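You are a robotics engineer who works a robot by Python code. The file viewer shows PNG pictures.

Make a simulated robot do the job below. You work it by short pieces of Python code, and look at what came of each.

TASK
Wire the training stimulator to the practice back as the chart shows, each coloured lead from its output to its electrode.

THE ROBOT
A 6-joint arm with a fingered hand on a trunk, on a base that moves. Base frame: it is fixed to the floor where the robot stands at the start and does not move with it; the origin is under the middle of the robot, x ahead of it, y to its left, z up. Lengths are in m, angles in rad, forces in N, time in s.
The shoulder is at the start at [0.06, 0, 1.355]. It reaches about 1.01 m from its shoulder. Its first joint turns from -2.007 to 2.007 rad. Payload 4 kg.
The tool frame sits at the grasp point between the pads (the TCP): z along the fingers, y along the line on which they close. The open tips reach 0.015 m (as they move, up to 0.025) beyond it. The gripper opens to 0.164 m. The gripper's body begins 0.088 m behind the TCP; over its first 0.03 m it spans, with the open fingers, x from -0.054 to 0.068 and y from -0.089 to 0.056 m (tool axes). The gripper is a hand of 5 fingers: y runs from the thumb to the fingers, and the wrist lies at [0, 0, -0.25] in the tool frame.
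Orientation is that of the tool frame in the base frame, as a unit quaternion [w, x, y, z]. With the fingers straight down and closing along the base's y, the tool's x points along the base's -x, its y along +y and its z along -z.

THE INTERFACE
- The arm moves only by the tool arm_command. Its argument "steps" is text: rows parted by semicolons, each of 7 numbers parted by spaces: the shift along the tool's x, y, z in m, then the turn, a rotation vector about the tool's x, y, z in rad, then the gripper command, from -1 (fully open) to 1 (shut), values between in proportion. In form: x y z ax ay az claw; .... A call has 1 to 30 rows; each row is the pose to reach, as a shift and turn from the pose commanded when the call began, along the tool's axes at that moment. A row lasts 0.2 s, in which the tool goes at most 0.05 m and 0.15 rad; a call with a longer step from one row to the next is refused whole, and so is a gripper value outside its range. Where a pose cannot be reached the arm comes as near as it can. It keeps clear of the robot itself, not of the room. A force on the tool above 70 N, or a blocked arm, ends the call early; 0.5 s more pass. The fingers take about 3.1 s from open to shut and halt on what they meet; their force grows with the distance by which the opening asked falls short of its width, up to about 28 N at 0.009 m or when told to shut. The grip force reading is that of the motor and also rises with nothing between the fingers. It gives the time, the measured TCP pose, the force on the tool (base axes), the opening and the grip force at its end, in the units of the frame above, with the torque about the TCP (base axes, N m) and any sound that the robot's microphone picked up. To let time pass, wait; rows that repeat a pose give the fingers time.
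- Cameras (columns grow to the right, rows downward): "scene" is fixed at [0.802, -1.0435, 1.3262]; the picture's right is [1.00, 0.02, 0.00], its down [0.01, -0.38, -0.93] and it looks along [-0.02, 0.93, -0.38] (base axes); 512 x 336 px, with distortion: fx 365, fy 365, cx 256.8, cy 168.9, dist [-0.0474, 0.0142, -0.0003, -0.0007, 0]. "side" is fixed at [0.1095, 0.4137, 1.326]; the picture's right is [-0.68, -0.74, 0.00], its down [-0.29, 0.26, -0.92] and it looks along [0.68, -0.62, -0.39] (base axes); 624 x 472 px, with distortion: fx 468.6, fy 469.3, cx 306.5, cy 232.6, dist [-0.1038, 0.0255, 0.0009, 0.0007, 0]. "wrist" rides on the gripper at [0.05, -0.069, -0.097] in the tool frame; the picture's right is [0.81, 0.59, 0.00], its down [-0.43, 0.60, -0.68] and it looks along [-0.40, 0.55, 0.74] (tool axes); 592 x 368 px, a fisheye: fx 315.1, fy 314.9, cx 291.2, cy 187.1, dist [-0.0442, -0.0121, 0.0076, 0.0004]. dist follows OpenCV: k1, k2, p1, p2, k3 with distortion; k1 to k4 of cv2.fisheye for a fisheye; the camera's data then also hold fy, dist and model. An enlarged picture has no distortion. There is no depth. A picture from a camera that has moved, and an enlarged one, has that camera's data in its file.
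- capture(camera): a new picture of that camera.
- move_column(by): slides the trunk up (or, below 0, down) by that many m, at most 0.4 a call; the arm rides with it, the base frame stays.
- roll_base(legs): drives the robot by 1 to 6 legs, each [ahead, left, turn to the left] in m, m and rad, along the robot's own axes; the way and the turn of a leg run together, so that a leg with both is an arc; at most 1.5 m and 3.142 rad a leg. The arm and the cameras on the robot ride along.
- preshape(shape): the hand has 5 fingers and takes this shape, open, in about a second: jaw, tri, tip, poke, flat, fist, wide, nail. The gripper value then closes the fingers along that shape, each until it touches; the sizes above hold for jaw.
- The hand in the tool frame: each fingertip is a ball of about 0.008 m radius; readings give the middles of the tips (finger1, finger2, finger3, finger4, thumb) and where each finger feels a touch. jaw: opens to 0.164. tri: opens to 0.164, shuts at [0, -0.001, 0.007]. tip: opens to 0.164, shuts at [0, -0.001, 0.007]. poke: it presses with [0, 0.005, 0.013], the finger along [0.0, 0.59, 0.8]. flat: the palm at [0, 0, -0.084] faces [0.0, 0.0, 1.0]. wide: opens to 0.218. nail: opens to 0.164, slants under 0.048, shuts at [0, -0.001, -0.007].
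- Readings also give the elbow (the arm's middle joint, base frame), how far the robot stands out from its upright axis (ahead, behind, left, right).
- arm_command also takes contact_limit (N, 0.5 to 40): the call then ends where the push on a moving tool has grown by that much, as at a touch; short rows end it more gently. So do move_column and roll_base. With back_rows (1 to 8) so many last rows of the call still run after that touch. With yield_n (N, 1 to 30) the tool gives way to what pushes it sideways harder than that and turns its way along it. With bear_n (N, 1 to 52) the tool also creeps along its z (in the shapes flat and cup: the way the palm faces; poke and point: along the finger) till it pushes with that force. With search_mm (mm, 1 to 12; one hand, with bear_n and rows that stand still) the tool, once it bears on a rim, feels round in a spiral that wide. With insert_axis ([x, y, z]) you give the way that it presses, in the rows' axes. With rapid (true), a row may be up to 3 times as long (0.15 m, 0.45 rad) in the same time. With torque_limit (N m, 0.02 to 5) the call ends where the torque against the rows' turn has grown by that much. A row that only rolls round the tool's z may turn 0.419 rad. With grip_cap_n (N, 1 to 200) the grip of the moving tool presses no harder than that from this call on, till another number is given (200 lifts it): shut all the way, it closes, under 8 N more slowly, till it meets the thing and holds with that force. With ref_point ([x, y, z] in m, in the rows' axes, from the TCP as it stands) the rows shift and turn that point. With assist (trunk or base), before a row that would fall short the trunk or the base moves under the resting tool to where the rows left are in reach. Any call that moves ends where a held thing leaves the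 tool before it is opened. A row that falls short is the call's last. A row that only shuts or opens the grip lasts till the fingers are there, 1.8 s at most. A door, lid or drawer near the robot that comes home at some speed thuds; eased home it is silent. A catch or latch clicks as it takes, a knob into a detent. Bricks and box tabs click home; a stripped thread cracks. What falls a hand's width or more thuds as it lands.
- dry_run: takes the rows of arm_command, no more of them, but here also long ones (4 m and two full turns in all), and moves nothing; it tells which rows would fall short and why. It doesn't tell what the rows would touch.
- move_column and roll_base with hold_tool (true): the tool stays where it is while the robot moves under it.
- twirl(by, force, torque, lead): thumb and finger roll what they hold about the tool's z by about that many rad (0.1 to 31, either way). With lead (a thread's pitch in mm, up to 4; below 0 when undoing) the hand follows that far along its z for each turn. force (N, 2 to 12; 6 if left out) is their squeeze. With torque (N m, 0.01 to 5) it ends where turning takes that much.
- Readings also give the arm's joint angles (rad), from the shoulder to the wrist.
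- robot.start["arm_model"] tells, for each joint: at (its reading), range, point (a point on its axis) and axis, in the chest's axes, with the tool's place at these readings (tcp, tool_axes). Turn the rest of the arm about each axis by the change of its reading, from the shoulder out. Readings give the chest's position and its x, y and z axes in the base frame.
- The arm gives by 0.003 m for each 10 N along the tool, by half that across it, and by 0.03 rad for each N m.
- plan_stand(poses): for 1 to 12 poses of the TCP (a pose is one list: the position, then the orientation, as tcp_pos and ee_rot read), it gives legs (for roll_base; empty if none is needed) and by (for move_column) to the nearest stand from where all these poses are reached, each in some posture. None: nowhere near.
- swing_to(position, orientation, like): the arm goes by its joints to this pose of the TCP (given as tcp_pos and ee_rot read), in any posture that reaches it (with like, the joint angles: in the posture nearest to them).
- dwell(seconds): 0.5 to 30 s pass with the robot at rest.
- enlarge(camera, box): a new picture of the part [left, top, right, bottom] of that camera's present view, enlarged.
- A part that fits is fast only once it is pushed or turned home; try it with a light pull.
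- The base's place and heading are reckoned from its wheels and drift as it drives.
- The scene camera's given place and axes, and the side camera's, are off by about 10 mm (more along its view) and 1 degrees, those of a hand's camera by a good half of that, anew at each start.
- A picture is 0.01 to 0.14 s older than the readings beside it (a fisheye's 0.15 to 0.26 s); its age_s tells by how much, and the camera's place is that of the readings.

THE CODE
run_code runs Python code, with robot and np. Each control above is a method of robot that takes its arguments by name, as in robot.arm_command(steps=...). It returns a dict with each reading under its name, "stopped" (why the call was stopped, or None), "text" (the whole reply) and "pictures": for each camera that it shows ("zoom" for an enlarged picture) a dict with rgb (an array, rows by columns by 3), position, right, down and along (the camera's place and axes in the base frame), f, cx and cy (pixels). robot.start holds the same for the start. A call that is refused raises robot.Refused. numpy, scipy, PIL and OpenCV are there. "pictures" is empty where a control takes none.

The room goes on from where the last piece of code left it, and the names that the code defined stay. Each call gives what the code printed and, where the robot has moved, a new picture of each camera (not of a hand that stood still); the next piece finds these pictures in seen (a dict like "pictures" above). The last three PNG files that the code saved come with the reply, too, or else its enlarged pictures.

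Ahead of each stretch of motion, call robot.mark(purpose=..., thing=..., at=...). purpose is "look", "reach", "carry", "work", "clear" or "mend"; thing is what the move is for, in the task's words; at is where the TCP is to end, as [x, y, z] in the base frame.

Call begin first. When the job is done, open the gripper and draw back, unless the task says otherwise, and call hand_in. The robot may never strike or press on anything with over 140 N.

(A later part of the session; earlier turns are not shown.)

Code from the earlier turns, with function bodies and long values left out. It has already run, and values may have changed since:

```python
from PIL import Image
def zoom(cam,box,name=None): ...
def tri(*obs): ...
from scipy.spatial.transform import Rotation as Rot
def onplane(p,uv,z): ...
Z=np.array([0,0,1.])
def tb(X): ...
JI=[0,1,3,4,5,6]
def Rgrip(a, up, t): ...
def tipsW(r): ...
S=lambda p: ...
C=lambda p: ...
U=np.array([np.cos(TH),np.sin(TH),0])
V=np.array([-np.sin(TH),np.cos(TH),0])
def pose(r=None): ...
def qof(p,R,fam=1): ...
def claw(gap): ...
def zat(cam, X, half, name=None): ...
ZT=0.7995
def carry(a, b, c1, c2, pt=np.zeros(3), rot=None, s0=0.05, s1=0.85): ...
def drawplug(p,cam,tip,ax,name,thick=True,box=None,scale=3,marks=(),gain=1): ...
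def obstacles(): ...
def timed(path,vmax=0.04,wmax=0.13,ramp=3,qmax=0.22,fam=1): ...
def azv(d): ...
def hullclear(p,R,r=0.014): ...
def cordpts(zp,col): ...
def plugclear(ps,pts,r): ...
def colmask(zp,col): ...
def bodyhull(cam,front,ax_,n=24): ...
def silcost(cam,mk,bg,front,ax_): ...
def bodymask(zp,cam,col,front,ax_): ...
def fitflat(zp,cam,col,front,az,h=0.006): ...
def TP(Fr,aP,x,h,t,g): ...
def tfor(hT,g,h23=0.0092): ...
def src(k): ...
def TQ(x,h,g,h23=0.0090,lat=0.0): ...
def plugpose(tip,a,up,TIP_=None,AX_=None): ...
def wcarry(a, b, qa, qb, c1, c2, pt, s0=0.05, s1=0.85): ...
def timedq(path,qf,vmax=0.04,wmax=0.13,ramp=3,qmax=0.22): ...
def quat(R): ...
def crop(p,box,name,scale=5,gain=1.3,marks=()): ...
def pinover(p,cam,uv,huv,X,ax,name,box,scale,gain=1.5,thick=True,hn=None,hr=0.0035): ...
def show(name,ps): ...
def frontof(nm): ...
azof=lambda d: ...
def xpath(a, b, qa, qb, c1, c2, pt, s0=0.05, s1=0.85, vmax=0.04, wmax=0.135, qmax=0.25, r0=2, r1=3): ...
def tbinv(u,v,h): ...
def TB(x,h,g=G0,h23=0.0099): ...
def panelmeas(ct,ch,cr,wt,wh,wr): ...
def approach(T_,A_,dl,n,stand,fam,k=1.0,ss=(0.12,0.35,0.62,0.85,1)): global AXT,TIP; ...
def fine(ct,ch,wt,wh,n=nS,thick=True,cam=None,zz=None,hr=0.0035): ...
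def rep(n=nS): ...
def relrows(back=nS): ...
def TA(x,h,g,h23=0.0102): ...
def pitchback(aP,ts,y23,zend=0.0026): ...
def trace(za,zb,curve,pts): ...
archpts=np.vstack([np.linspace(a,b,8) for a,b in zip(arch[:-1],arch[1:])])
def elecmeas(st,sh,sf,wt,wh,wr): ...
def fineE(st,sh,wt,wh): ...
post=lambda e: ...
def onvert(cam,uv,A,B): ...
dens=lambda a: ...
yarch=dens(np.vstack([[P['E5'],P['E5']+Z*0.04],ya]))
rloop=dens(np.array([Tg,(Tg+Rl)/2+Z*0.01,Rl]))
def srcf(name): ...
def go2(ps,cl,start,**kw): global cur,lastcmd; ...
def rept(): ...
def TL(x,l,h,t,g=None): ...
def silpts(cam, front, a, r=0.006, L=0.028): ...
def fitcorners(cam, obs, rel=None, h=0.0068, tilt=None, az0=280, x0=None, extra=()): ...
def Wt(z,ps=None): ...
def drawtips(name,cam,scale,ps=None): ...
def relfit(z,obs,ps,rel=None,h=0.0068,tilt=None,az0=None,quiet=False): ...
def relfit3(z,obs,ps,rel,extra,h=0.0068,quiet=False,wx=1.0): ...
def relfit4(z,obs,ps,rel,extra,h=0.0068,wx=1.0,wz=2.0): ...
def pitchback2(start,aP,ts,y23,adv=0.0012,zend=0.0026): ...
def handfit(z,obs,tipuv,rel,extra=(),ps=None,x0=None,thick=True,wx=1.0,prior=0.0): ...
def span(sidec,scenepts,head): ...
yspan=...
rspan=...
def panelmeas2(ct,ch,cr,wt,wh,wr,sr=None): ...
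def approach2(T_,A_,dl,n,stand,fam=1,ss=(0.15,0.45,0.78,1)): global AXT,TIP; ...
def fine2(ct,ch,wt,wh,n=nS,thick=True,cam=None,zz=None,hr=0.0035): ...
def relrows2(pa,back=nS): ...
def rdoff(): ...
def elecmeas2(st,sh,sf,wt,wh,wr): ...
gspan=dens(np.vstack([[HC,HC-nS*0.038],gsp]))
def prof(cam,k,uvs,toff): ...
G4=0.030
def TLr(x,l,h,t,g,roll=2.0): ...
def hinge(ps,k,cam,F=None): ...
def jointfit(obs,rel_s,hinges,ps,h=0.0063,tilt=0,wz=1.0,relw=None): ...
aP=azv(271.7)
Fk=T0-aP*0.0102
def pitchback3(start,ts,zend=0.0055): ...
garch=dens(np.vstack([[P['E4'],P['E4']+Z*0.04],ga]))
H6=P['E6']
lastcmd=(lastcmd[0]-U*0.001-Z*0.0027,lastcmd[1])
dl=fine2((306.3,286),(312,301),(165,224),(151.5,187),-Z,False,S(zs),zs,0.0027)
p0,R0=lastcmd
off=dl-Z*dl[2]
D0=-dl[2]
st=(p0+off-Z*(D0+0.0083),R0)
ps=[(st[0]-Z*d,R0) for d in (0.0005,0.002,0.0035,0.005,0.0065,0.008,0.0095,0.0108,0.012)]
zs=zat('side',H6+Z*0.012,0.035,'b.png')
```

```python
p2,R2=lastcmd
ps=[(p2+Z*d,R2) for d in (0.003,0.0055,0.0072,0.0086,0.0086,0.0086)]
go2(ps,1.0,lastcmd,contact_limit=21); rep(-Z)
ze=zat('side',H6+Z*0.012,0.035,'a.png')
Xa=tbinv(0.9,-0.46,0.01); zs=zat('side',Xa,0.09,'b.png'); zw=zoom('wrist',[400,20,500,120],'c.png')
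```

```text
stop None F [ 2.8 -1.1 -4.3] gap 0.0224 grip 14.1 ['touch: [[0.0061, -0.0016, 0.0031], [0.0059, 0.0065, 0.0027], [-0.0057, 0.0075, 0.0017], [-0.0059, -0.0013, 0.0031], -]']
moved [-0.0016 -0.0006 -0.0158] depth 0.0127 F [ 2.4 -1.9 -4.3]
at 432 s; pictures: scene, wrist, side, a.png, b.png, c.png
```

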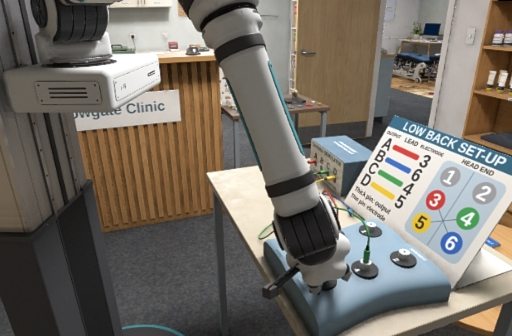

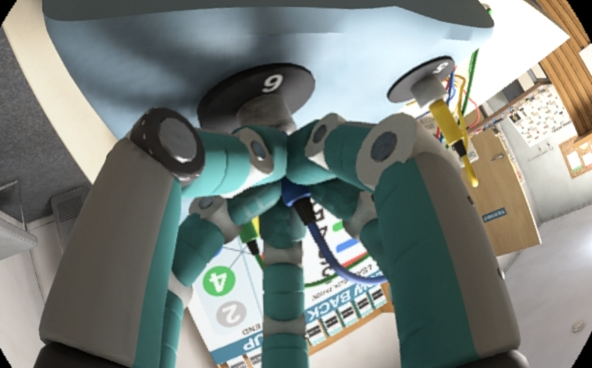

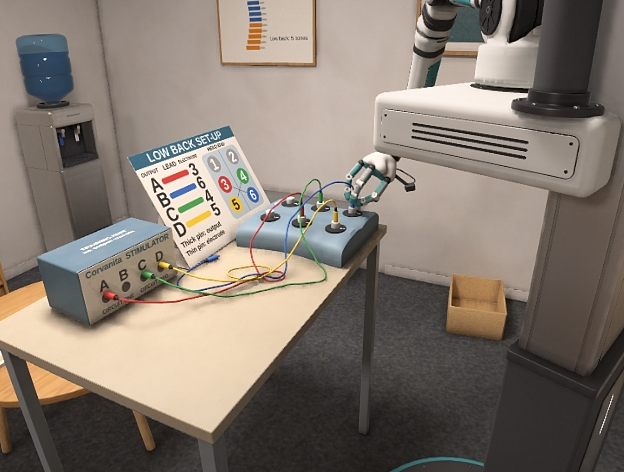

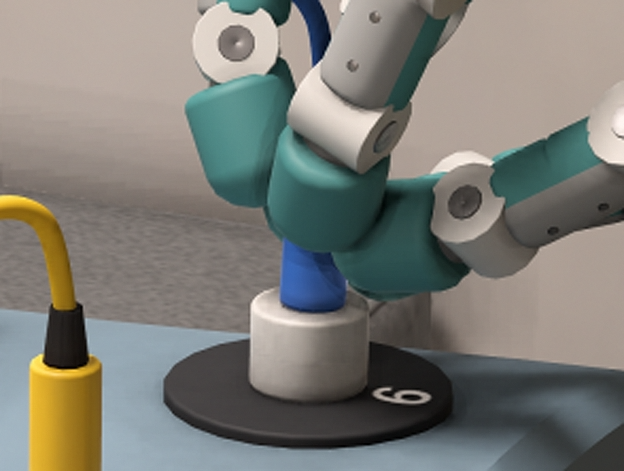

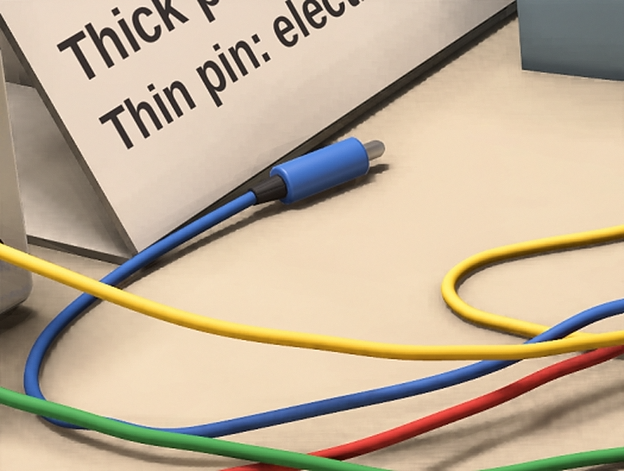

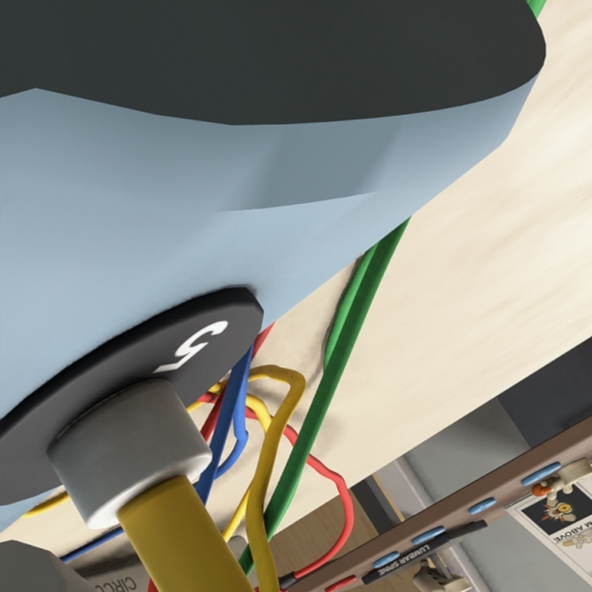

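```python
Bt=onplane(S(zs),(382,148),ZT+0.0063); Br=onplane(S(zs),(253,196),ZT+0.0063)
print(tb(Bt).round(4),tb(Br).round(4),azof(Bt-Br),np.linalg.norm(Bt-Br))
print([tb(onplane(S(zs),uv,ZT+hh)).round(3).tolist() for uv,hh in [((200,226),0.005),((150,254),0.004),((100,287),0.003),((55,328),0.003),((32,375),0.002),((50,420),0.002),((130,437),0.002),((200,432),0.002),((300,412),0.002),((400,390),0.002),((490,368),0.003)]])
print('chart foot',[tb(onplane(S(zs),uv,ZT)).round(4).tolist() for uv in [(137,262),(250,190),(380,105),(515,20)]])
print('stim corner',tb(onplane(S(zs),(27,312),ZT)).round(4))
drawplug(zs,S(zs),Bt,(Bt-Br)/np.linalg.norm(Bt-Br),'a.png',scale=1.5)
```

```text
[ 0.9188 -0.5209  0.0063] [ 0.9349 -0.4781  0.0063] 249.3926903201312 0.04580280505759423
[[0.939, -0.458, 0.005], [0.942, -0.439, 0.004], [0.944, -0.418, 0.003], [0.94, -0.393, 0.003], [0.929, -0.371, 0.002], [0.908, -0.353, 0.002], [0.883, -0.355, 0.002], [0.867, -0.364, 0.002], [0.849, -0.384, 0.002], [0.832, -0.405, 0.002], [0.815, -0.424, 0.003]]
chart foot [[0.9479, -0.4392, 0.0], [0.9465, -0.491, 0.0], [0.9457, -0.5571, 0.0], [0.9432, -0.6303, 0.0]]
stim corner [ 0.9571 -0.4017  0.    ]
at 432 s; pictures: a.png
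```

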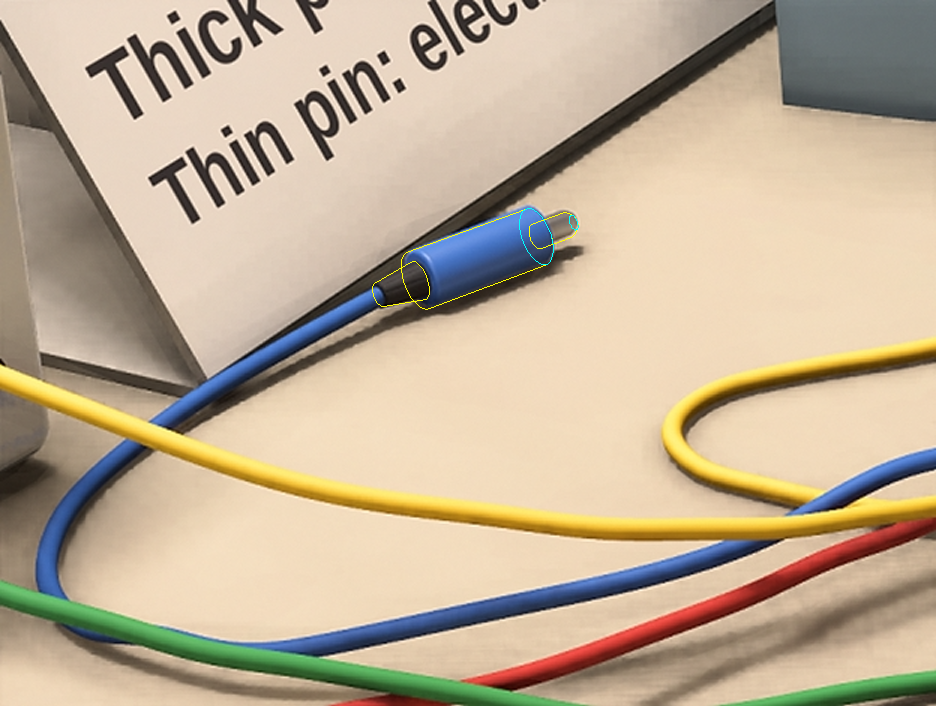

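```python
z1=zat('side',tbinv(0.94,-0.47,0.01),0.045,'a.png')
# rebuild two earlier wrist cameras (blue thin hover, and lifted) for the chart's lower corner
Fk_s,aP_s=Fk,aP
aP=azv(269.5); Fk=tbinv(0.8799,-0.4955,0.0063)
ph=TLr(11.0,0,23,5.5,G4); ph=(ph[0]+U*0.0004-V*0.003+Z*0.002,ph[1])
Fk,aP=Fk_s,aP_s
zz=zoom('wrist',[230,80,410,260]); cwh=Wt(zz,ph)
print('corner',[ (tb(x[0]).round(4),np.round(x[1],4)) for x in [tri((cwh,(88,577)),(S(zs),(136,254)))]])
print('edge by wrist h=0.003',[tb(onplane(cwh,uv,ZT+0.003)).round(4).tolist() for uv in [(0,482),(45,530),(88,577)]])
print('edge by side h=0.003',[tb(onplane(S(zs),uv,ZT+0.003)).round(4).tolist() for uv in [(136,254),(380,95),(515,3)]])
c,Rm,hs_=obstacles()['chart']; n=Rm[:,2]; print('model face u at h=0,0.01,0.02',[round(float(tb(c+n*0.002)[0]+(h-tb(c+n*0.002)[2])*Rm[:,0]@U/Rm[2,0]+(-0.49-tb(c)[1])*(Rm[:,1]@U)),4) for h in (0,0.01,0.02)])
```

```text
corner [(array([ 0.9454, -0.436 ,  0.005 ]), array([0.0004, 0.0004]))]
edge by wrist h=0.003 [[0.9442, -0.464, 0.003], [0.946, -0.4494, 0.003], [0.948, -0.434, 0.003]]
edge by side h=0.003 [[0.9474, -0.4386, 0.003], [0.9461, -0.5581, 0.003], [0.9471, -0.6365, 0.003]]
model face u at h=0,0.01,0.02 [0.9384, 0.9441, 0.9498]
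at 432 s; pictures: a.png
```

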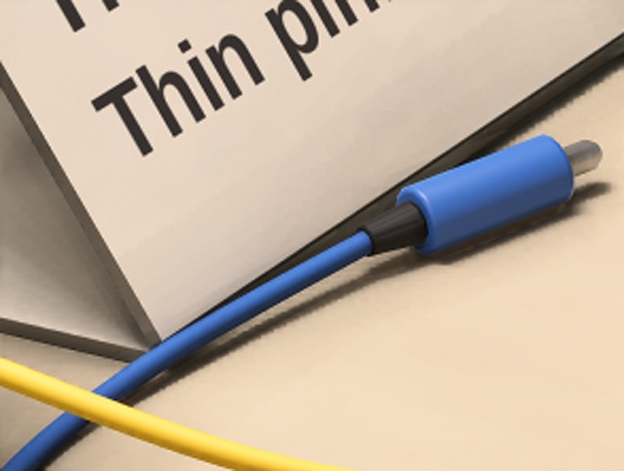

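```python
barch=dens(np.array([tbinv(*x) for x in [(0.667,-0.79,0.125),(0.668,-0.788,0.155),(0.685,-0.765,0.175),(0.71,-0.72,0.172),(0.73,-0.66,0.15),(0.745,-0.6,0.11),(0.745,-0.54,0.04),(0.76,-0.48,0.02),(0.79,-0.45,0.02),(0.815,-0.424,0.004)]]))
allc=np.vstack([yspan,rspan,gspan,yarch,rloop,archpts,garch,barch])
def flatR(az,tilt):
    # hand upright with the thumb toward az, then leant toward the chart (+u) so that the chart-side finger is lowest
    R=Rgrip(azv(az),Z,0.0); return Rot.from_rotvec(np.cross(Z,U)*np.radians(tilt)).as_matrix()@R
Rf=flatR(288,15); print('z',np.round([Rf[:,2]@U,Rf[:,2]@V,Rf[2,2]],2))
F4g=np.array([-0.046*0.951,-0.046*0.309,0.015]); print('f4 offset',tb(Rf@F4g+Z*ZT).round(3))
pb=(tbinv(0.925,-0.497,0.085)-Rf@F4g,Rf); qb=qof(*pb,1); print(tb(pb[0]).round(3),qb[JI].round(2),qof(tbinv(0.938,-0.497,0.011)-Rf@F4g,Rf,1)[JI].round(2))
pa=(lastcmd[0]-Z*0.002,lastcmd[1]); Ra=pa[1]
rel=[(0.0,0,0.0225),(0.0005,0.001,0.027),(0.002,0.003,0.034),(0.006,0.005,0.041),(0.014,0.007,0.046),(0.027,0.011,0.046),(0.042,0.020,0.046)]
ps0=[(pa[0]-Ra[:,2]*z+Z*h,Ra) for z,h,g in rel]; cl0=[claw(x[2]) for x in rel]
p1=ps0[-1]; q1=qof(*p1,1)
ps1,Q=xpath(p1,pb,q1,qb,Z*0.16-Ra[:,2]*0.04,Z*0.19-U*0.05-V*0.0,np.zeros(3),0.12,0.85,vmax=0.04,wmax=0.14,r0=0,r1=3)
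pc=plugclear(ps1,allc,0.035)
for (p,R),q,c in zip(ps1,Q,pc): print(tb(p).round(3),q[JI].round(2),hullclear(p,R,0.046),c)
```

```text
z [-0.26 -0.   -0.97]
f4 offset [ 0.041 -0.    -0.026]
[ 0.884 -0.497  0.111] [-0.27  1.34  0.97 -0.03  1.09 -1.97] [-0.28  1.61  0.65 -0.03  1.15 -1.97]
[ 0.644 -0.816  0.193] [ 0.73  1.05  1.53  0.8   1.05 -2.56] {} 0.039
[ 0.652 -0.802  0.228] [ 0.7   0.95  1.59  0.77  1.05 -2.54] {} 0.05
[ 0.666 -0.778  0.254] [ 0.62  0.87  1.63  0.69  1.06 -2.48] {} 0.055
[ 0.685 -0.748  0.269] [ 0.53  0.83  1.64  0.61  1.06 -2.42] {} 0.056
[ 0.704 -0.718  0.276] [ 0.43  0.8   1.63  0.52  1.06 -2.36] {} 0.065
[ 0.723 -0.688  0.277] [ 0.33  0.8   1.61  0.43  1.07 -2.3 ] {} 0.07
[ 0.743 -0.659  0.275] [ 0.23  0.81  1.58  0.34  1.07 -2.24] {} 0.078
[ 0.764 -0.628  0.268] [ 0.12  0.83  1.54  0.26  1.07 -2.18] {} 0.083
[ 0.786 -0.598  0.256] [ 0.02  0.87  1.49  0.17  1.08 -2.12] {} 0.081
[ 0.807 -0.57   0.24 ] [-0.07  0.93  1.42  0.1   1.08 -2.07] {} 0.088
[ 0.828 -0.545  0.22 ] [-0.15  1.    1.35  0.03  1.08 -2.02] {} 0.089
[ 0.847 -0.523  0.195] [-0.22  1.08  1.25 -0.02  1.08 -1.98] {} 0.089
[ 0.865 -0.507  0.165] [-0.26  1.18  1.15 -0.03  1.09 -1.97] {} 0.09
[ 0.876 -0.499  0.139] [-0.27  1.26  1.06 -0.03  1.09 -1.97] {} 0.089
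[ 0.882 -0.497  0.121] [-0.27  1.31  1.   -0.03  1.09 -1.97] {} 0.089
[ 0.884 -0.497  0.111] [-0.28  1.34  0.97 -0.03  1.09 -1.97] {} 0.089
at 432 s; pictures: none, as the robot has not moved
```

```python
cl=cl0+[claw(0.046 if i<3 else 0.056 if i<5 else 0.066 if i<7 else 0.076) for i in range(len(ps1))]
robot.mark(purpose='reach',thing='blue lead, thick plug (to push it clear of the chart)',at=list(map(float,pb[0])))
go2(ps0+ps1,cl,lastcmd,grip_cap_n=14)
cur=robot.preshape(shape='flat'); print(cur['text'])
print([tb(x).round(4).tolist() for x in tipsW(cur)])
Xa=tbinv(0.92,-0.49,0.04); zs=zat('side',Xa,0.12,'a.png'); zc=zat('scene',Xa,0.12,'b.png'); zw=zoom('wrist',[120,60,400,340],'c.png')
```

```text
stop None F [-0.7  0.6  0.8] gap 0.0763 grip 0.1 []
time: 438.6
tcp_pos: [1.0055, -0.1381, 0.9113]
ee_rot: [-0.133, -0.337, 0.932, -0.006]
ft_force: [0.2, -0.9, 0.2]
wrist_torque: [0.02, 0.01, 0.0]
finger_gap: 0.1578
grip_force: 0.1
shape: flat
fingertips: [[0.0258, -0.0059, 0.0151], [0.0164, 0.0241, 0.0163], [-0.0146, 0.0249, 0.0164], [-0.0277, -0.0036, 0.0154], [0.0, 0.0219, -0.008]]
joint angles: [-0.272, 1.339, 0.0, 0.974, -0.035, 1.091, -1.977]
elbow: [0.7492, -0.198, 1.3967]
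trunk travel left (down, up): [-0.883, 0.107]
robot x, y, heading: [0.3492, -0.2908, -0.01]
stands out: [0.771, 0.328, 0.308, 0.308]
chest position: [0.3546, -0.2896, 1.3551]
chest axes: [[1.0, -0.0073, -0.0023], [0.0073, 1.0, -0.0016], [0.0023, 0.0016, 1.0]]
[[0.8585, -0.5117, 0.1033], [0.8578, -0.4803, 0.1021], [0.8859, -0.4698, 0.0943], [0.9068, -0.4928, 0.0897], [0.8799, -0.4771, 0.1212]]
at 439 s; pictures: scene, wrist, side, a.png, b.png, c.png
```

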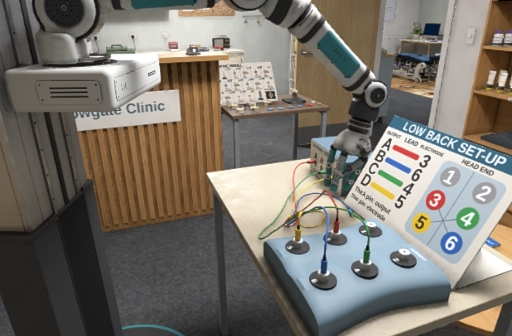

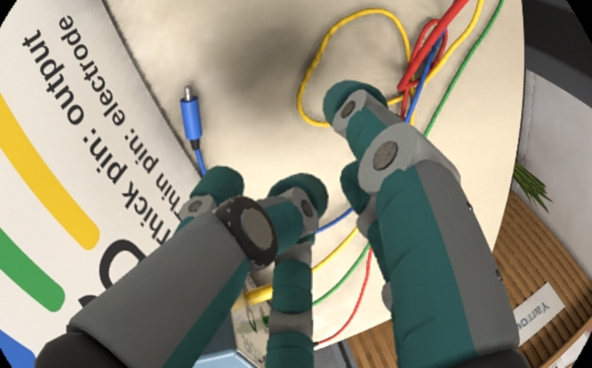

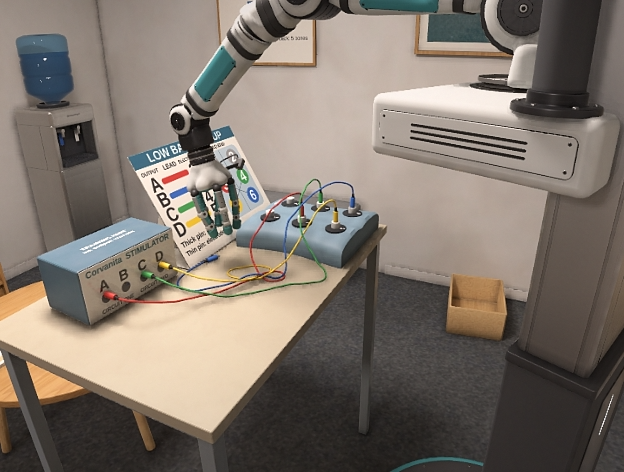

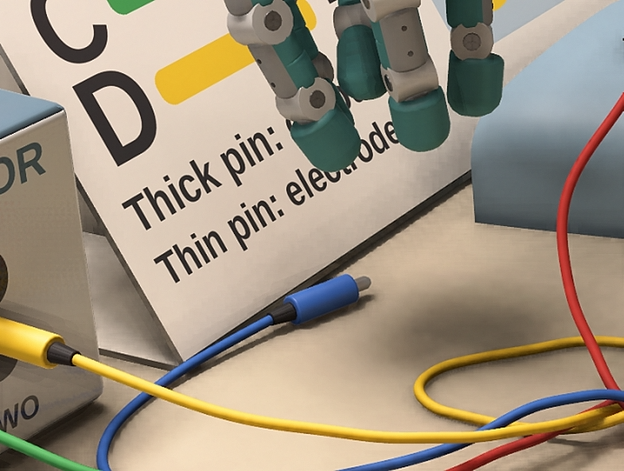

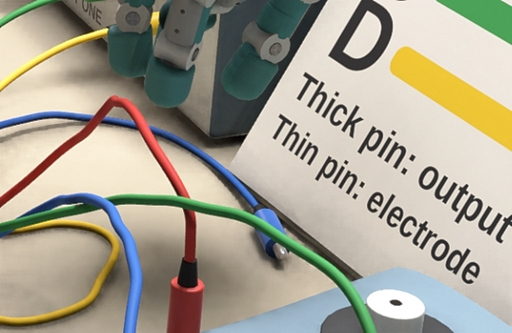

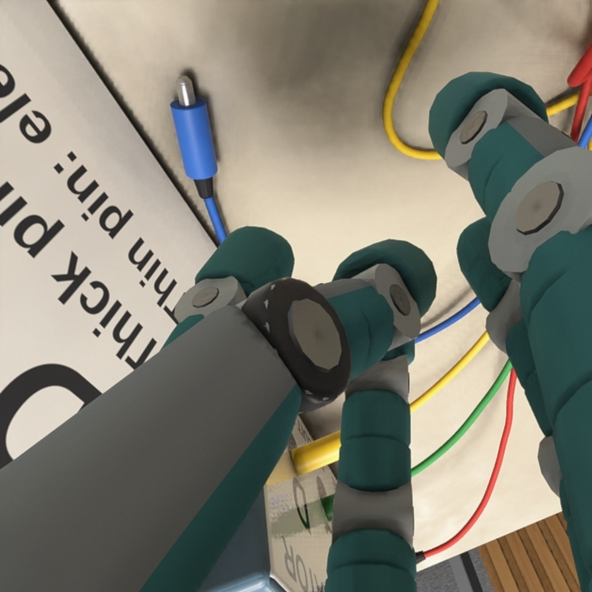

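```python
rdoff()
cw=Wt(zw,lastcmd)
for n,uv,hh in [('tip',(184,80),0.0063),('relief',(206,195),0.0063),('edge',(47,0),0.005),('edge',(130,118),0.005),('edge',(218,245),0.005)]: print(n,tb(onplane(cw,uv,ZT+hh)).round(4))
print('fixed tip',tb(tri((S(zs),(368,281)),(C(zc),(283,252)))[0]).round(4),'relief',tb(tri((S(zs),(272,318)),(C(zc),(254,203)))[0]).round(4))
X,res=tri((cw,(206,296)),(C(zc),(272,48))); print('f4 DIP tool',(lastcmd[1].T@(X-lastcmd[0])).round(4),res)
zc2=zat('scene',lastcmd[0]+U*0.03+Z*0.04,0.13,'a.png'); drawtips('a.png',C(zc2),1,lastcmd)
Image.fromarray(zw['rgb']).save('b.png'); drawtips('b.png',cw,1,lastcmd)
```

```text
reading-cmd [-0.0001 -0.001   0.0004] cam-cmd [ 0.0015 -0.0006 -0.0006]
tip [ 0.9209 -0.5191  0.0063]
relief [ 0.9366 -0.4758  0.0063]
edge [ 0.9457 -0.556   0.005 ]
edge [ 0.945  -0.5142  0.005 ]
edge [ 0.9445 -0.4514  0.005 ]
fixed tip [ 0.9189 -0.5198  0.008 ] relief [ 0.9321 -0.475   0.0089]
f4 DIP tool [-0.0352 -0.0119 -0.0021] [0.0026219088718830263, 0.0026219088718837705]
at 439 s; pictures: a.png, b.png
```

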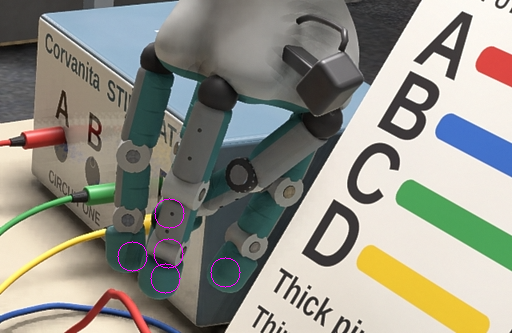

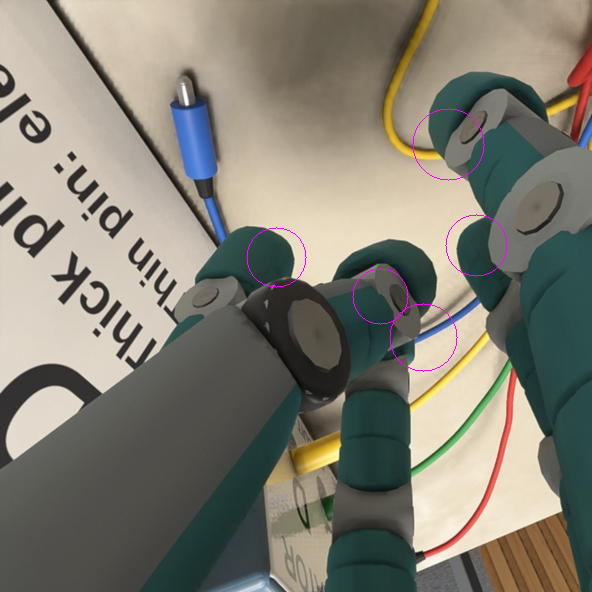

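```python
FF=np.array(cur['fingertips']); F4=FF[3].copy()
def flatpose(u,v,h,az,tilt,pitch):
    R=Rot.from_rotvec(np.cross(Z,-V)*np.radians(pitch)).as_matrix()@flatR(az,tilt)
    return tbinv(u,v,h)-R@F4,R
def tipsat(ps): return [tb(ps[0]+ps[1]@f).round(3).tolist() for f in FF]
pb=flatpose(0.9395,-0.505,0.025,284,3,5); print(tipsat(pb),qof(*pb,1)[JI].round(2))
print('camera',tb(pb[0]+pb[1]@np.array([0.055,-0.076,-0.11])).round(3))
ps=timed(carry(lastcmd,pb,U*0.015-Z*0.02,Z*0.02+U*0.004,s0=0.0,s1=0.7),vmax=0.022,wmax=0.08,ramp=2)
for p,R in ps:
    x=tb(p+R@F4); print(x.round(4),'gap to chart %.1f'%(((0.9421+0.577*x[2]-x[0])*0.866-0.0118)*1e3))
```

```text
[[0.888, -0.52, 0.027], [0.89, -0.489, 0.028], [0.92, -0.481, 0.027], [0.939, -0.505, 0.025], [0.908, -0.489, 0.052]] [-0.22  1.44  0.96  0.11  0.81 -2.06]
camera [ 0.883 -0.606  0.145]
[ 0.9117 -0.4922  0.084 ] gap to chart 56.5
[ 0.9197 -0.4939  0.0747] gap to chart 44.9
[ 0.9291 -0.4973  0.0623] gap to chart 30.6
[ 0.9376 -0.502   0.0463] gap to chart 15.2
[ 0.9401 -0.5045  0.0323] gap to chart 6.1
[ 0.9395 -0.505   0.025 ] gap to chart 2.9
at 439 s; pictures: none, as the robot has not moved
```

```python
pb=flatpose(0.9392,-0.505,0.0265,284,3,5)
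ps=timed(carry(lastcmd,pb,U*0.015-Z*0.02,Z*0.02+U*0.003,s0=0.0,s1=0.7),vmax=0.02,wmax=0.08,ramp=2)
robot.mark(purpose='reach',thing='blue lead, thick plug (to push it clear of the chart)',at=list(map(float,pb[0])))
go2(ps,-1.0,lastcmd); print(cur['fingertips'],[tb(x).round(4).tolist() for x in tipsW(cur)])
Xg=tbinv(0.93,-0.5,0.015)
zw=zoom('wrist',[130,90,310,270],'a.png'); zc=zat('scene',Xg,0.06,'b.png'); zs=zat('side',Xg,0.06,'c.png')
```

```text
stop None F [-0.6 -0.3  0.4] gap 0.1578 grip 0.1 []
[[0.0244, -0.004, 0.0148], [0.0143, 0.0211, 0.0152], [-0.0119, 0.0201, 0.0153], [-0.026, -0.0025, 0.0144], [0.0001, 0.0251, -0.01]] [[0.8897, -0.5196, 0.0273], [0.8934, -0.4928, 0.0292], [0.919, -0.4874, 0.0282], [0.9382, -0.5058, 0.0265], [0.9074, -0.4877, 0.0542]]
at 441 s; pictures: scene, wrist, side, a.png, b.png, c.png
```

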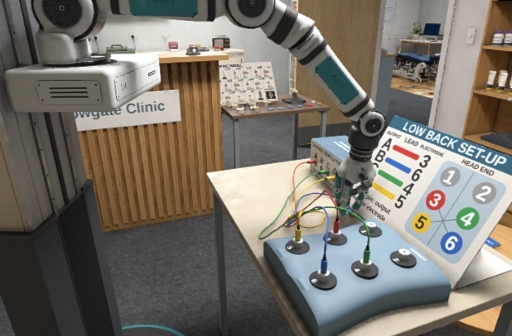

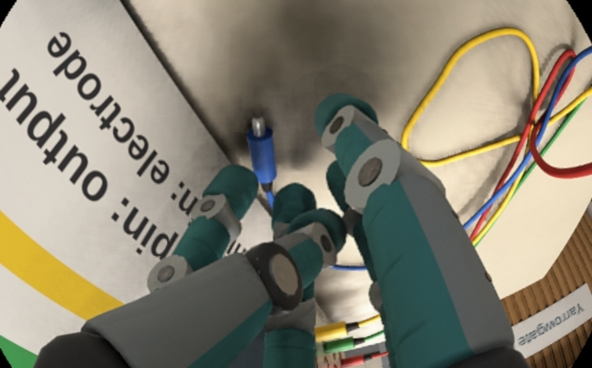

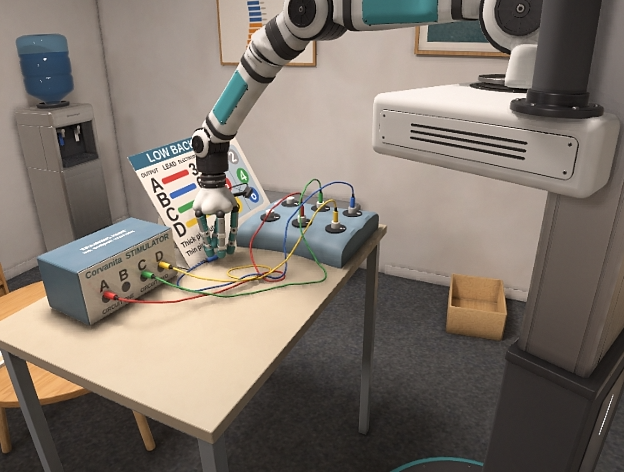

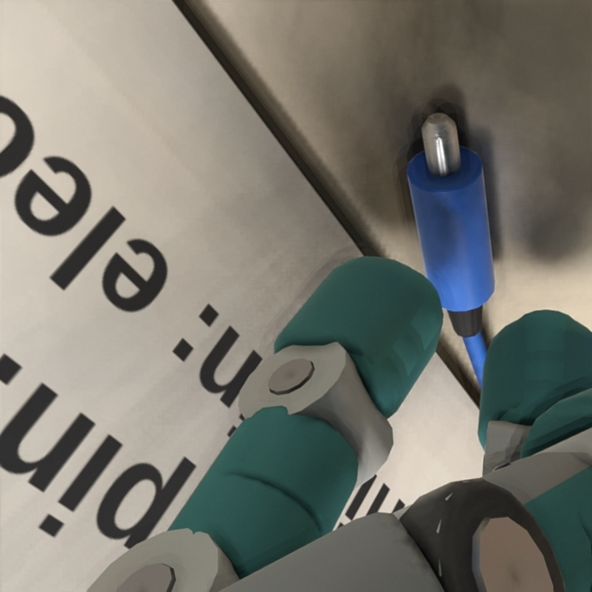

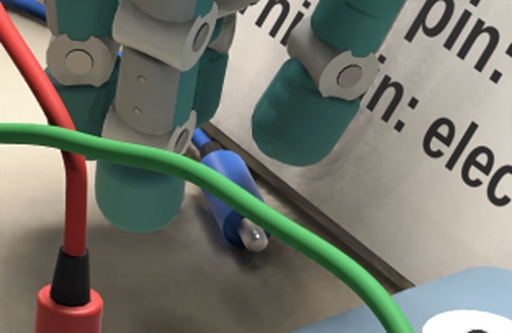

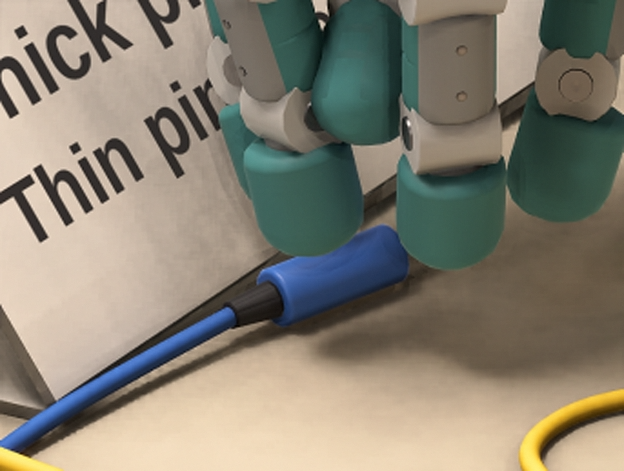

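```python
rdoff(); FF=np.array(cur['fingertips']); F4=FF[3].copy()
cw=Wt(zw,lastcmd)
for n,uv,hh in [('tip',(438,123),0.0063),('front',(444,170),0.0063),('relief',(467,331),0.0063),('edge',(173,0),0.005),('edge',(352,246),0.005),('edge',(440,355),0.005),('edge',(480,412),0.005)]: print(n,tb(onplane(cw,uv,ZT+hh)).round(4))
print('f4 now',tb(lastcmd[0]+lastcmd[1]@F4).round(4))
Image.fromarray(zw['rgb']).save('a.png'); drawtips('a.png',cw,1,lastcmd)
Image.fromarray(zc['rgb']).save('b.png'); drawtips('b.png',C(zc),1,lastcmd)
Image.fromarray(zs['rgb']).save('c.png'); drawtips('c.png',S(zs),1,lastcmd)
for az,ti,pi in [(284,3,5),(270,4,14),(262,3,18),(258,3,20),(266,5,17)]:
    pp=flatpose(0.935,-0.492,0.012,az,ti,pi); print(az,ti,pi,tipsat(pp),qof(*pp,1)[JI].round(2),'cam',tb(pp[0]+pp[1]@np.array([0.055,-0.076,-0.11])).round(3))
```

```text
reading-cmd [ 0.0008 -0.0014 -0.0012] cam-cmd [ 0.0005 -0.0012 -0.0018]
tip [ 0.9205 -0.5195  0.0063]
front [ 0.9236 -0.5111  0.0063]
relief [ 0.9362 -0.4753  0.0063]
edge [ 0.9453 -0.5517  0.005 ]
edge [ 0.9457 -0.5024  0.005 ]
edge [ 0.9445 -0.4702  0.005 ]
edge [ 0.9448 -0.4501  0.005 ]
f4 now [ 0.9373 -0.5044  0.0277]
284 3 5 [[0.887, -0.506, 0.013], [0.89, -0.479, 0.015], [0.916, -0.474, 0.014], [0.935, -0.492, 0.012], [0.904, -0.474, 0.04]] [-0.23  1.47  0.95  0.11  0.79 -2.05] cam [ 0.881 -0.594  0.131]
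270 4 14 [[0.885, -0.494, 0.015], [0.895, -0.47, 0.02], [0.921, -0.47, 0.018], [0.935, -0.492, 0.012], [0.911, -0.472, 0.044]] [-0.18  1.52  0.85  0.29  0.91 -1.97] cam [ 0.863 -0.595  0.12 ]
262 3 18 [[0.885, -0.487, 0.016], [0.898, -0.465, 0.022], [0.924, -0.469, 0.019], [0.935, -0.492, 0.012], [0.914, -0.47, 0.046]] [-0.16  1.53  0.85  0.37  0.92 -1.91] cam [ 0.851 -0.59   0.116]
258 3 20 [[0.885, -0.484, 0.017], [0.9, -0.463, 0.024], [0.926, -0.468, 0.02], [0.935, -0.492, 0.012], [0.917, -0.47, 0.047]] [-0.15  1.54  0.82  0.41  0.95 -1.87] cam [ 0.847 -0.588  0.115]
266 5 17 [[0.885, -0.491, 0.016], [0.897, -0.468, 0.022], [0.922, -0.47, 0.019], [0.935, -0.492, 0.012], [0.913, -0.472, 0.046]] [-0.17  1.56  0.79  0.33  0.98 -1.94] cam [ 0.86  -0.595  0.118]
at 441 s; pictures: a.png, b.png, c.png
```

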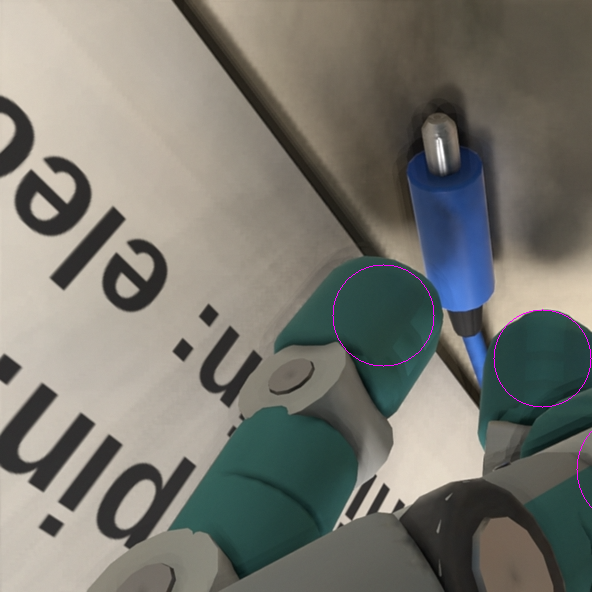

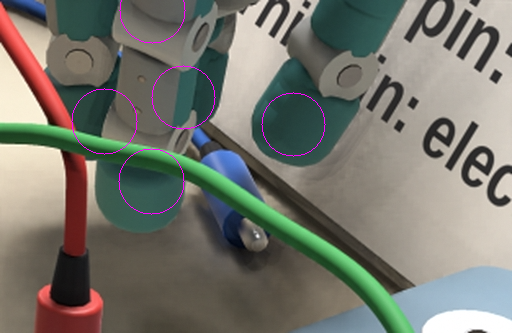

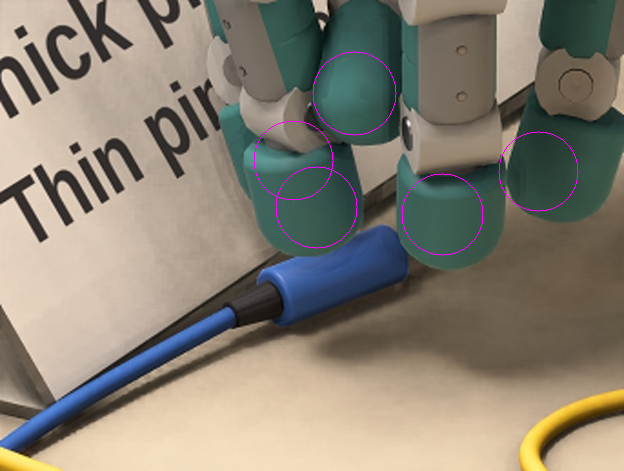

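```python
for n in ['flatpose','tipsat','go2','zat','zoom','drawtips','rdoff','rept','hullclear','timed','lin','Wt']:
    try:
        print(srcf(n))
    except Exception as e:
        print(n,'ERR',e)
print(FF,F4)
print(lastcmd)
```

```text
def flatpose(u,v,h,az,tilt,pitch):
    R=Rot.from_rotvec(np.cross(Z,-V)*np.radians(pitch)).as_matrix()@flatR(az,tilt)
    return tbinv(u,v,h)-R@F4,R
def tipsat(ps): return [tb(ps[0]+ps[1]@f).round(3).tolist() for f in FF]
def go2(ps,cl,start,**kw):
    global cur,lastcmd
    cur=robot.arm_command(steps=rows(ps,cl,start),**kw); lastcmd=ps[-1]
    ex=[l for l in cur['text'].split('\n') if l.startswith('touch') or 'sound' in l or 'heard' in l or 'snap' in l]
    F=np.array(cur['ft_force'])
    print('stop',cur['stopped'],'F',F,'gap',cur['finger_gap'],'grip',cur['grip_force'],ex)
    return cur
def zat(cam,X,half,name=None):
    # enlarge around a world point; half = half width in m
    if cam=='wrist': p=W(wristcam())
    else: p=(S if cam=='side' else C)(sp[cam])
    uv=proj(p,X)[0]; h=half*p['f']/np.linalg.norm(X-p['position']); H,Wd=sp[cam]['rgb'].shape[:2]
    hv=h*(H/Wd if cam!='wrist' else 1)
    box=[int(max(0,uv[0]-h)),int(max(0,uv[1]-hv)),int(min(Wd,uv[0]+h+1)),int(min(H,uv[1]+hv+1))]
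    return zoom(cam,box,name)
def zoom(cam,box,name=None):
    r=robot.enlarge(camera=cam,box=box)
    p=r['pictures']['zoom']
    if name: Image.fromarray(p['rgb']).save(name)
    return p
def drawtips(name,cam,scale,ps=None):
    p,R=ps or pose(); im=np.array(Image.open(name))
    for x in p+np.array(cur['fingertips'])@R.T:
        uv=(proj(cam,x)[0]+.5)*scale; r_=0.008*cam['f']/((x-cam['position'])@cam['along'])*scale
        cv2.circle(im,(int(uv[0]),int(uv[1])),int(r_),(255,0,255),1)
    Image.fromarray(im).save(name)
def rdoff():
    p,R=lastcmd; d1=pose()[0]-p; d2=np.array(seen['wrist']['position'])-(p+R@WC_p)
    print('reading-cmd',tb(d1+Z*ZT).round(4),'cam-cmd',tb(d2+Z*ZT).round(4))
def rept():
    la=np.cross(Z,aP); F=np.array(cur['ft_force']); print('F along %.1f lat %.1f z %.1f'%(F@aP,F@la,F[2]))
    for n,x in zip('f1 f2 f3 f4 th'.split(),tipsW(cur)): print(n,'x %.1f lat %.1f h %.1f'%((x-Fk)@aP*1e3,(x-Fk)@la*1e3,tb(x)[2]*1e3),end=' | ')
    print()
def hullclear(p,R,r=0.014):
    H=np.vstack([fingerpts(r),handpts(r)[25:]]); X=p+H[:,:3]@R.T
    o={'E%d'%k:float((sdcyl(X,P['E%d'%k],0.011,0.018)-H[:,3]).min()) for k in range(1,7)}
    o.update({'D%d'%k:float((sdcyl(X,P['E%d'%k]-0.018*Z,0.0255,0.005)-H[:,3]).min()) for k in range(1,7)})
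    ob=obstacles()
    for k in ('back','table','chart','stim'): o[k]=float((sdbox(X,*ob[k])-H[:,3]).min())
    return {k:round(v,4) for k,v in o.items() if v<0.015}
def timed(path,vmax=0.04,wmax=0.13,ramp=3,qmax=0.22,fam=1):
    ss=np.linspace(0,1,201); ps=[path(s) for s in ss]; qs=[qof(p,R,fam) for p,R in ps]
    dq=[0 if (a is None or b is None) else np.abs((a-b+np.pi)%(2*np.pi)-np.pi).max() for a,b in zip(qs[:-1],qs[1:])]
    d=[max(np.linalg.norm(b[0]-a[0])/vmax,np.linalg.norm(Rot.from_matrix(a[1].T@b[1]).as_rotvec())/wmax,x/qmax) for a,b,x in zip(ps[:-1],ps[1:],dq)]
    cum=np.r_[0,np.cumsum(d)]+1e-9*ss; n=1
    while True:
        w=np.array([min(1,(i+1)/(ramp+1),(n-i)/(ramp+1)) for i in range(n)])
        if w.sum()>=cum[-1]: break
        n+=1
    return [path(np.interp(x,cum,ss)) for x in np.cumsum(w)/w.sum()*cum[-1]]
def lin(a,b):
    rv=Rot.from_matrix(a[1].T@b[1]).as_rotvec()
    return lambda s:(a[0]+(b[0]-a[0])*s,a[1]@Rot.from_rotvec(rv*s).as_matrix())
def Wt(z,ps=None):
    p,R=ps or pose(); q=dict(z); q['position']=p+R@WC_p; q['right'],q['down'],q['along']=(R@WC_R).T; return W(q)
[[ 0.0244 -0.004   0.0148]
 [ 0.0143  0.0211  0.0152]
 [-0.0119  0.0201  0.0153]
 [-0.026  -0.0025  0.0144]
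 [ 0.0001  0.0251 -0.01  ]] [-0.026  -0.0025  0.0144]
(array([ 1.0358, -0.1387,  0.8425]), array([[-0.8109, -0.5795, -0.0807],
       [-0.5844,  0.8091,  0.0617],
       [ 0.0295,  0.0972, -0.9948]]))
at 441 s; pictures: none, as the robot has not moved
```

```python
Xp=tbinv(0.93,-0.495,0.008)
zs=zat('side',Xp,0.09,'a.png'); zc=zat('scene',Xp,0.09,'b.png'); zw=zoom('wrist',[150,30,450,330],'c.png')
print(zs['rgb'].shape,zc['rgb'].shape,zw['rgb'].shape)
print(tipsat(lastcmd))
print(srcf('flatR'))
```

```text
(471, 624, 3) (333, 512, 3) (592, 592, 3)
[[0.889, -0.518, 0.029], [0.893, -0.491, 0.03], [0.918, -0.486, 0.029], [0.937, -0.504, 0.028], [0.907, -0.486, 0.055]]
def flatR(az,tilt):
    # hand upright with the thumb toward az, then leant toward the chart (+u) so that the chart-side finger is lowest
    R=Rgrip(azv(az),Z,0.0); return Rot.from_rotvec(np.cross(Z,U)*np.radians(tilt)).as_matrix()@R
at 441 s; pictures: a.png, b.png, c.png
```

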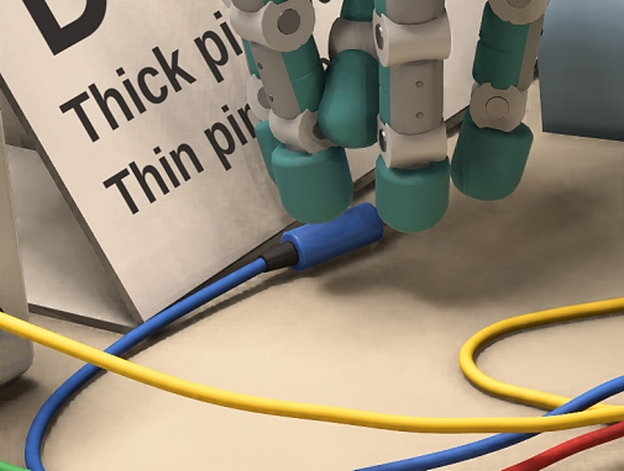

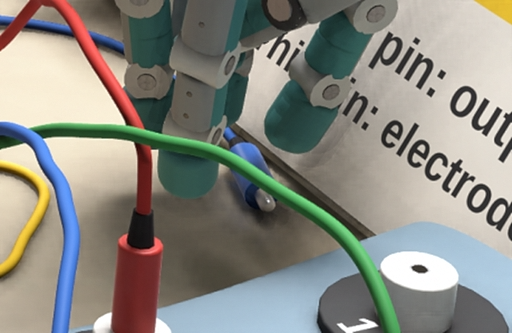

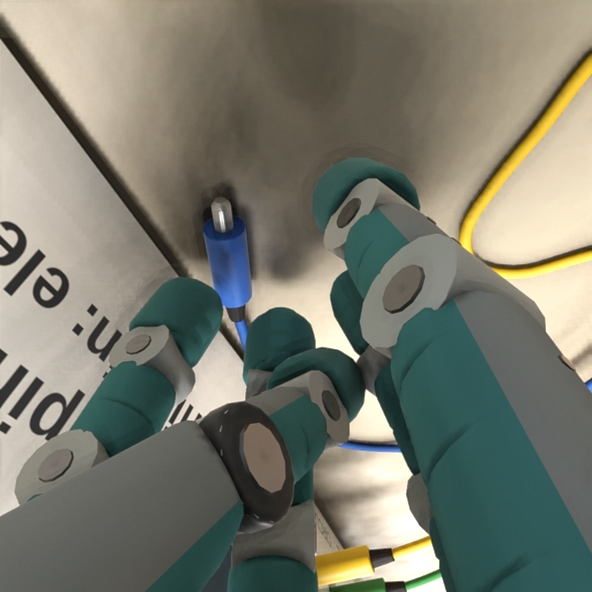

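```python
bt=np.array([0.9205,-0.5195,0.006]); bf=np.array([0.9236,-0.511,0.006]); br=np.array([0.936,-0.4753,0.006])
ax_=(br-bf)/np.linalg.norm(br-bf); bb=bf+ax_*0.028
def segd(x,a,b):
    t=np.clip((x-a)@(b-a)/((b-a)@(b-a)),0,1); return np.linalg.norm(x-a-t*(b-a))
def chk(ps):
    T=[tb(ps[0]+ps[1]@f)+np.array([0.0006,-0.0013,-0.0015]) for f in FF]
    return ' '.join('%s(%.4f,%.4f,%.4f) body %.1f rel %.1f ch %.1f|'%(n,*t,(segd(t,bf,bb)-0.016)*1e3,(segd(t,bb,br)-0.014)*1e3,((0.9421+0.577*t[2]-t[0])*0.866-0.010)*1e3) for n,t in zip(['f1','f2','f3','f4'],T) if n in('f3','f4'))
keys=[(0.9373,-0.5044,0.0277,284,3,5),(0.9382,-0.506,0.0235,272,3.5,12),(0.9383,-0.506,0.0195,264,4,17)]
u,v,h=keys[-1][:3]
for i in range(5):
    u-=0.0008; v+=0.0035; h-=0.0014; keys.append((u,v,h,264,4,17))
for k in keys:
    ps=flatpose(*k); print(np.round(k,4),chk(ps)); 
    q=qof(*ps,1); print('   q',None if q is None else q.round(2), tipsat(ps)[:2])
print(cur['arm_joints'] if 'arm_joints' in cur else [k for k in cur])
```

```text
[  0.9373  -0.5044   0.0277 284.       3.       5.    ] f3(0.9187,-0.4873,0.0279) body 9.2 rel 12.2 ch 24.2| f4(0.9379,-0.5057,0.0262) body 7.4 rel 15.7 ch 6.7|
   q [-0.22  1.44  0.    0.96  0.11  0.81 -2.06] [[0.889, -0.518, 0.029], [0.893, -0.491, 0.03]]
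[  0.9382  -0.506    0.0235 272.       3.5     12.    ] f3(0.9239,-0.4857,0.0266) body 6.1 rel 8.5 ch 19.1| f4(0.9388,-0.5073,0.0220) body 4.7 rel 14.5 ch 3.9|
   q [-0.18  1.49  0.    0.88  0.25  0.89 -1.99] [[0.888, -0.51, 0.025], [0.897, -0.485, 0.03]]
[  0.9383  -0.506    0.0195 264.       4.      17.    ] f3(0.9272,-0.4844,0.0249) body 3.7 rel 5.7 ch 15.4| f4(0.9389,-0.5073,0.0180) body 1.9 rel 12.4 ch 1.8|
   q [-0.15  1.54  0.    0.8   0.33  0.97 -1.92] [[0.888, -0.503, 0.024], [0.901, -0.48, 0.029]]
[  0.9375  -0.5025   0.0181 264.       4.      17.    ] f3(0.9264,-0.4809,0.0235) body 3.0 rel 5.0 ch 15.3| f4(0.9381,-0.5038,0.0166) body -0.5 rel 8.6 ch 1.8|
   q [-0.15  1.54  0.    0.81  0.33  0.96 -1.92] [[0.887, -0.5, 0.022], [0.9, -0.477, 0.028]]
[  0.9367  -0.499    0.0167 264.       4.      17.    ] f3(0.9256,-0.4774,0.0221) body 3.1 rel 4.5 ch 15.3| f4(0.9373,-0.5003,0.0152) body -2.8 rel 4.8 ch 1.8|
   q [-0.16  1.53  0.    0.81  0.34  0.96 -1.92] [[0.887, -0.496, 0.021], [0.899, -0.473, 0.027]]
[  0.9359  -0.4955   0.0153 264.       4.      17.    ] f3(0.9248,-0.4739,0.0207) body 3.9 rel 4.4 ch 15.3| f4(0.9365,-0.4968,0.0138) body -5.2 rel 1.0 ch 1.7|
   q [-0.16  1.53  0.    0.82  0.34  0.95 -1.92] [[0.886, -0.493, 0.019], [0.898, -0.47, 0.025]]
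[  0.9351  -0.492    0.0139 264.       4.      17.    ] f3(0.9240,-0.4704,0.0193) body 5.3 rel 4.6 ch 15.3| f4(0.9357,-0.4933,0.0124) body -7.5 rel -2.8 ch 1.7|
   q [-0.17  1.53  0.    0.83  0.34  0.94 -1.92] [[0.885, -0.489, 0.018], [0.898, -0.466, 0.024]]
[  0.9343  -0.4885   0.0125 264.       4.      17.    ] f3(0.9232,-0.4669,0.0179) body 7.4 rel 5.4 ch 15.3| f4(0.9349,-0.4898,0.0110) body -9.8 rel -6.4 ch 1.7|
   q [-0.17  1.53  0.    0.84  0.34  0.94 -1.92] [[0.884, -0.486, 0.017], [0.897, -0.463, 0.022]]
['stopped', 'text', 'time', 'tcp_pos', 'ee_rot', 'ft_force', 'wrist_torque', 'finger_gap', 'grip_force', 'shape', 'fingertips', 'joint angles', 'elbow', "joints allow a turn about the tool's z of", 'trunk travel left (down, up)', 'robot x, y, heading', 'stands out', 'chest position', 'chest axes', 'pictures']
at 441 s; pictures: none, as the robot has not moved
```

```python
robot.mark(purpose='mend',thing='blue lead, thick plug: push it clear of the chart',at=flatpose(*keys[-1])[0].tolist())
ks=[(0.9378,-0.5052,0.0258,278,3.2,8.5)]+keys[1:2]+[(0.9384,-0.506,0.0213,267,3.8,15)]+keys[2:]
ps=[flatpose(*k) for k in ks]
go2(ps,[-1]*len(ps),lastcmd,contact_limit=6)
print(cur['text'][:900])
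p,R=pose(); print('f4 read',tb(p+R@F4).round(4))
zs=zat('side',Xp,0.07,'a.png'); zc=zat('scene',Xp,0.07,'b.png'); zw=zoom('wrist',[150,30,450,330],'c.png')
```

```text
stop None F [0.4 0.6 0.4] gap 0.1578 grip 0.0 ['touch: [-, -, -, [-0.0189, -0.0012, 0.0197], -]']
time: 442.7
tcp_pos: [1.0263, -0.1219, 0.828]
ee_rot: [-0.069, -0.139, 0.979, 0.134]
ft_force: [0.4, 0.6, 0.4]
wrist_torque: [-0.03, 0.02, 0.01]
finger_gap: 0.1578
grip_force: 0.0
shape: flat
fingertips: [[0.0244, -0.004, 0.0148], [0.0143, 0.0211, 0.0152], [-0.0119, 0.0201, 0.0153], [-0.0258, -0.0015, 0.0143], [0.0001, 0.0251, -0.01]]
touch: [-, -, -, [-0.0189, -0.0012, 0.0197], -]
joint angles: [-0.173, 1.527, 0.0, 0.84, 0.342, 0.935, -1.913]
elbow: [0.7613, -0.234, 1.3296]
joints allow a turn about the tool's z of: [4.887, -1.047]
trunk travel left (down, up): [-0.883, 0.107]
robot x, y, heading: [0.3492, -0.2908, -0.01]
stands out: [0.768, 0.328, 0.308, 0.308]
chest position: [0.3547, -0.2899, 1.3551]
chest axes: [[1.0, -0.0073, -0.0024], [0.0073, 1.0, -0.0014], [0.0024, 0.0014, 1.0]]
f4 read [ 0.9342 -0.4909  0.0115]
at 443 s; pictures: scene, wrist, side, a.png, b.png, c.png
```

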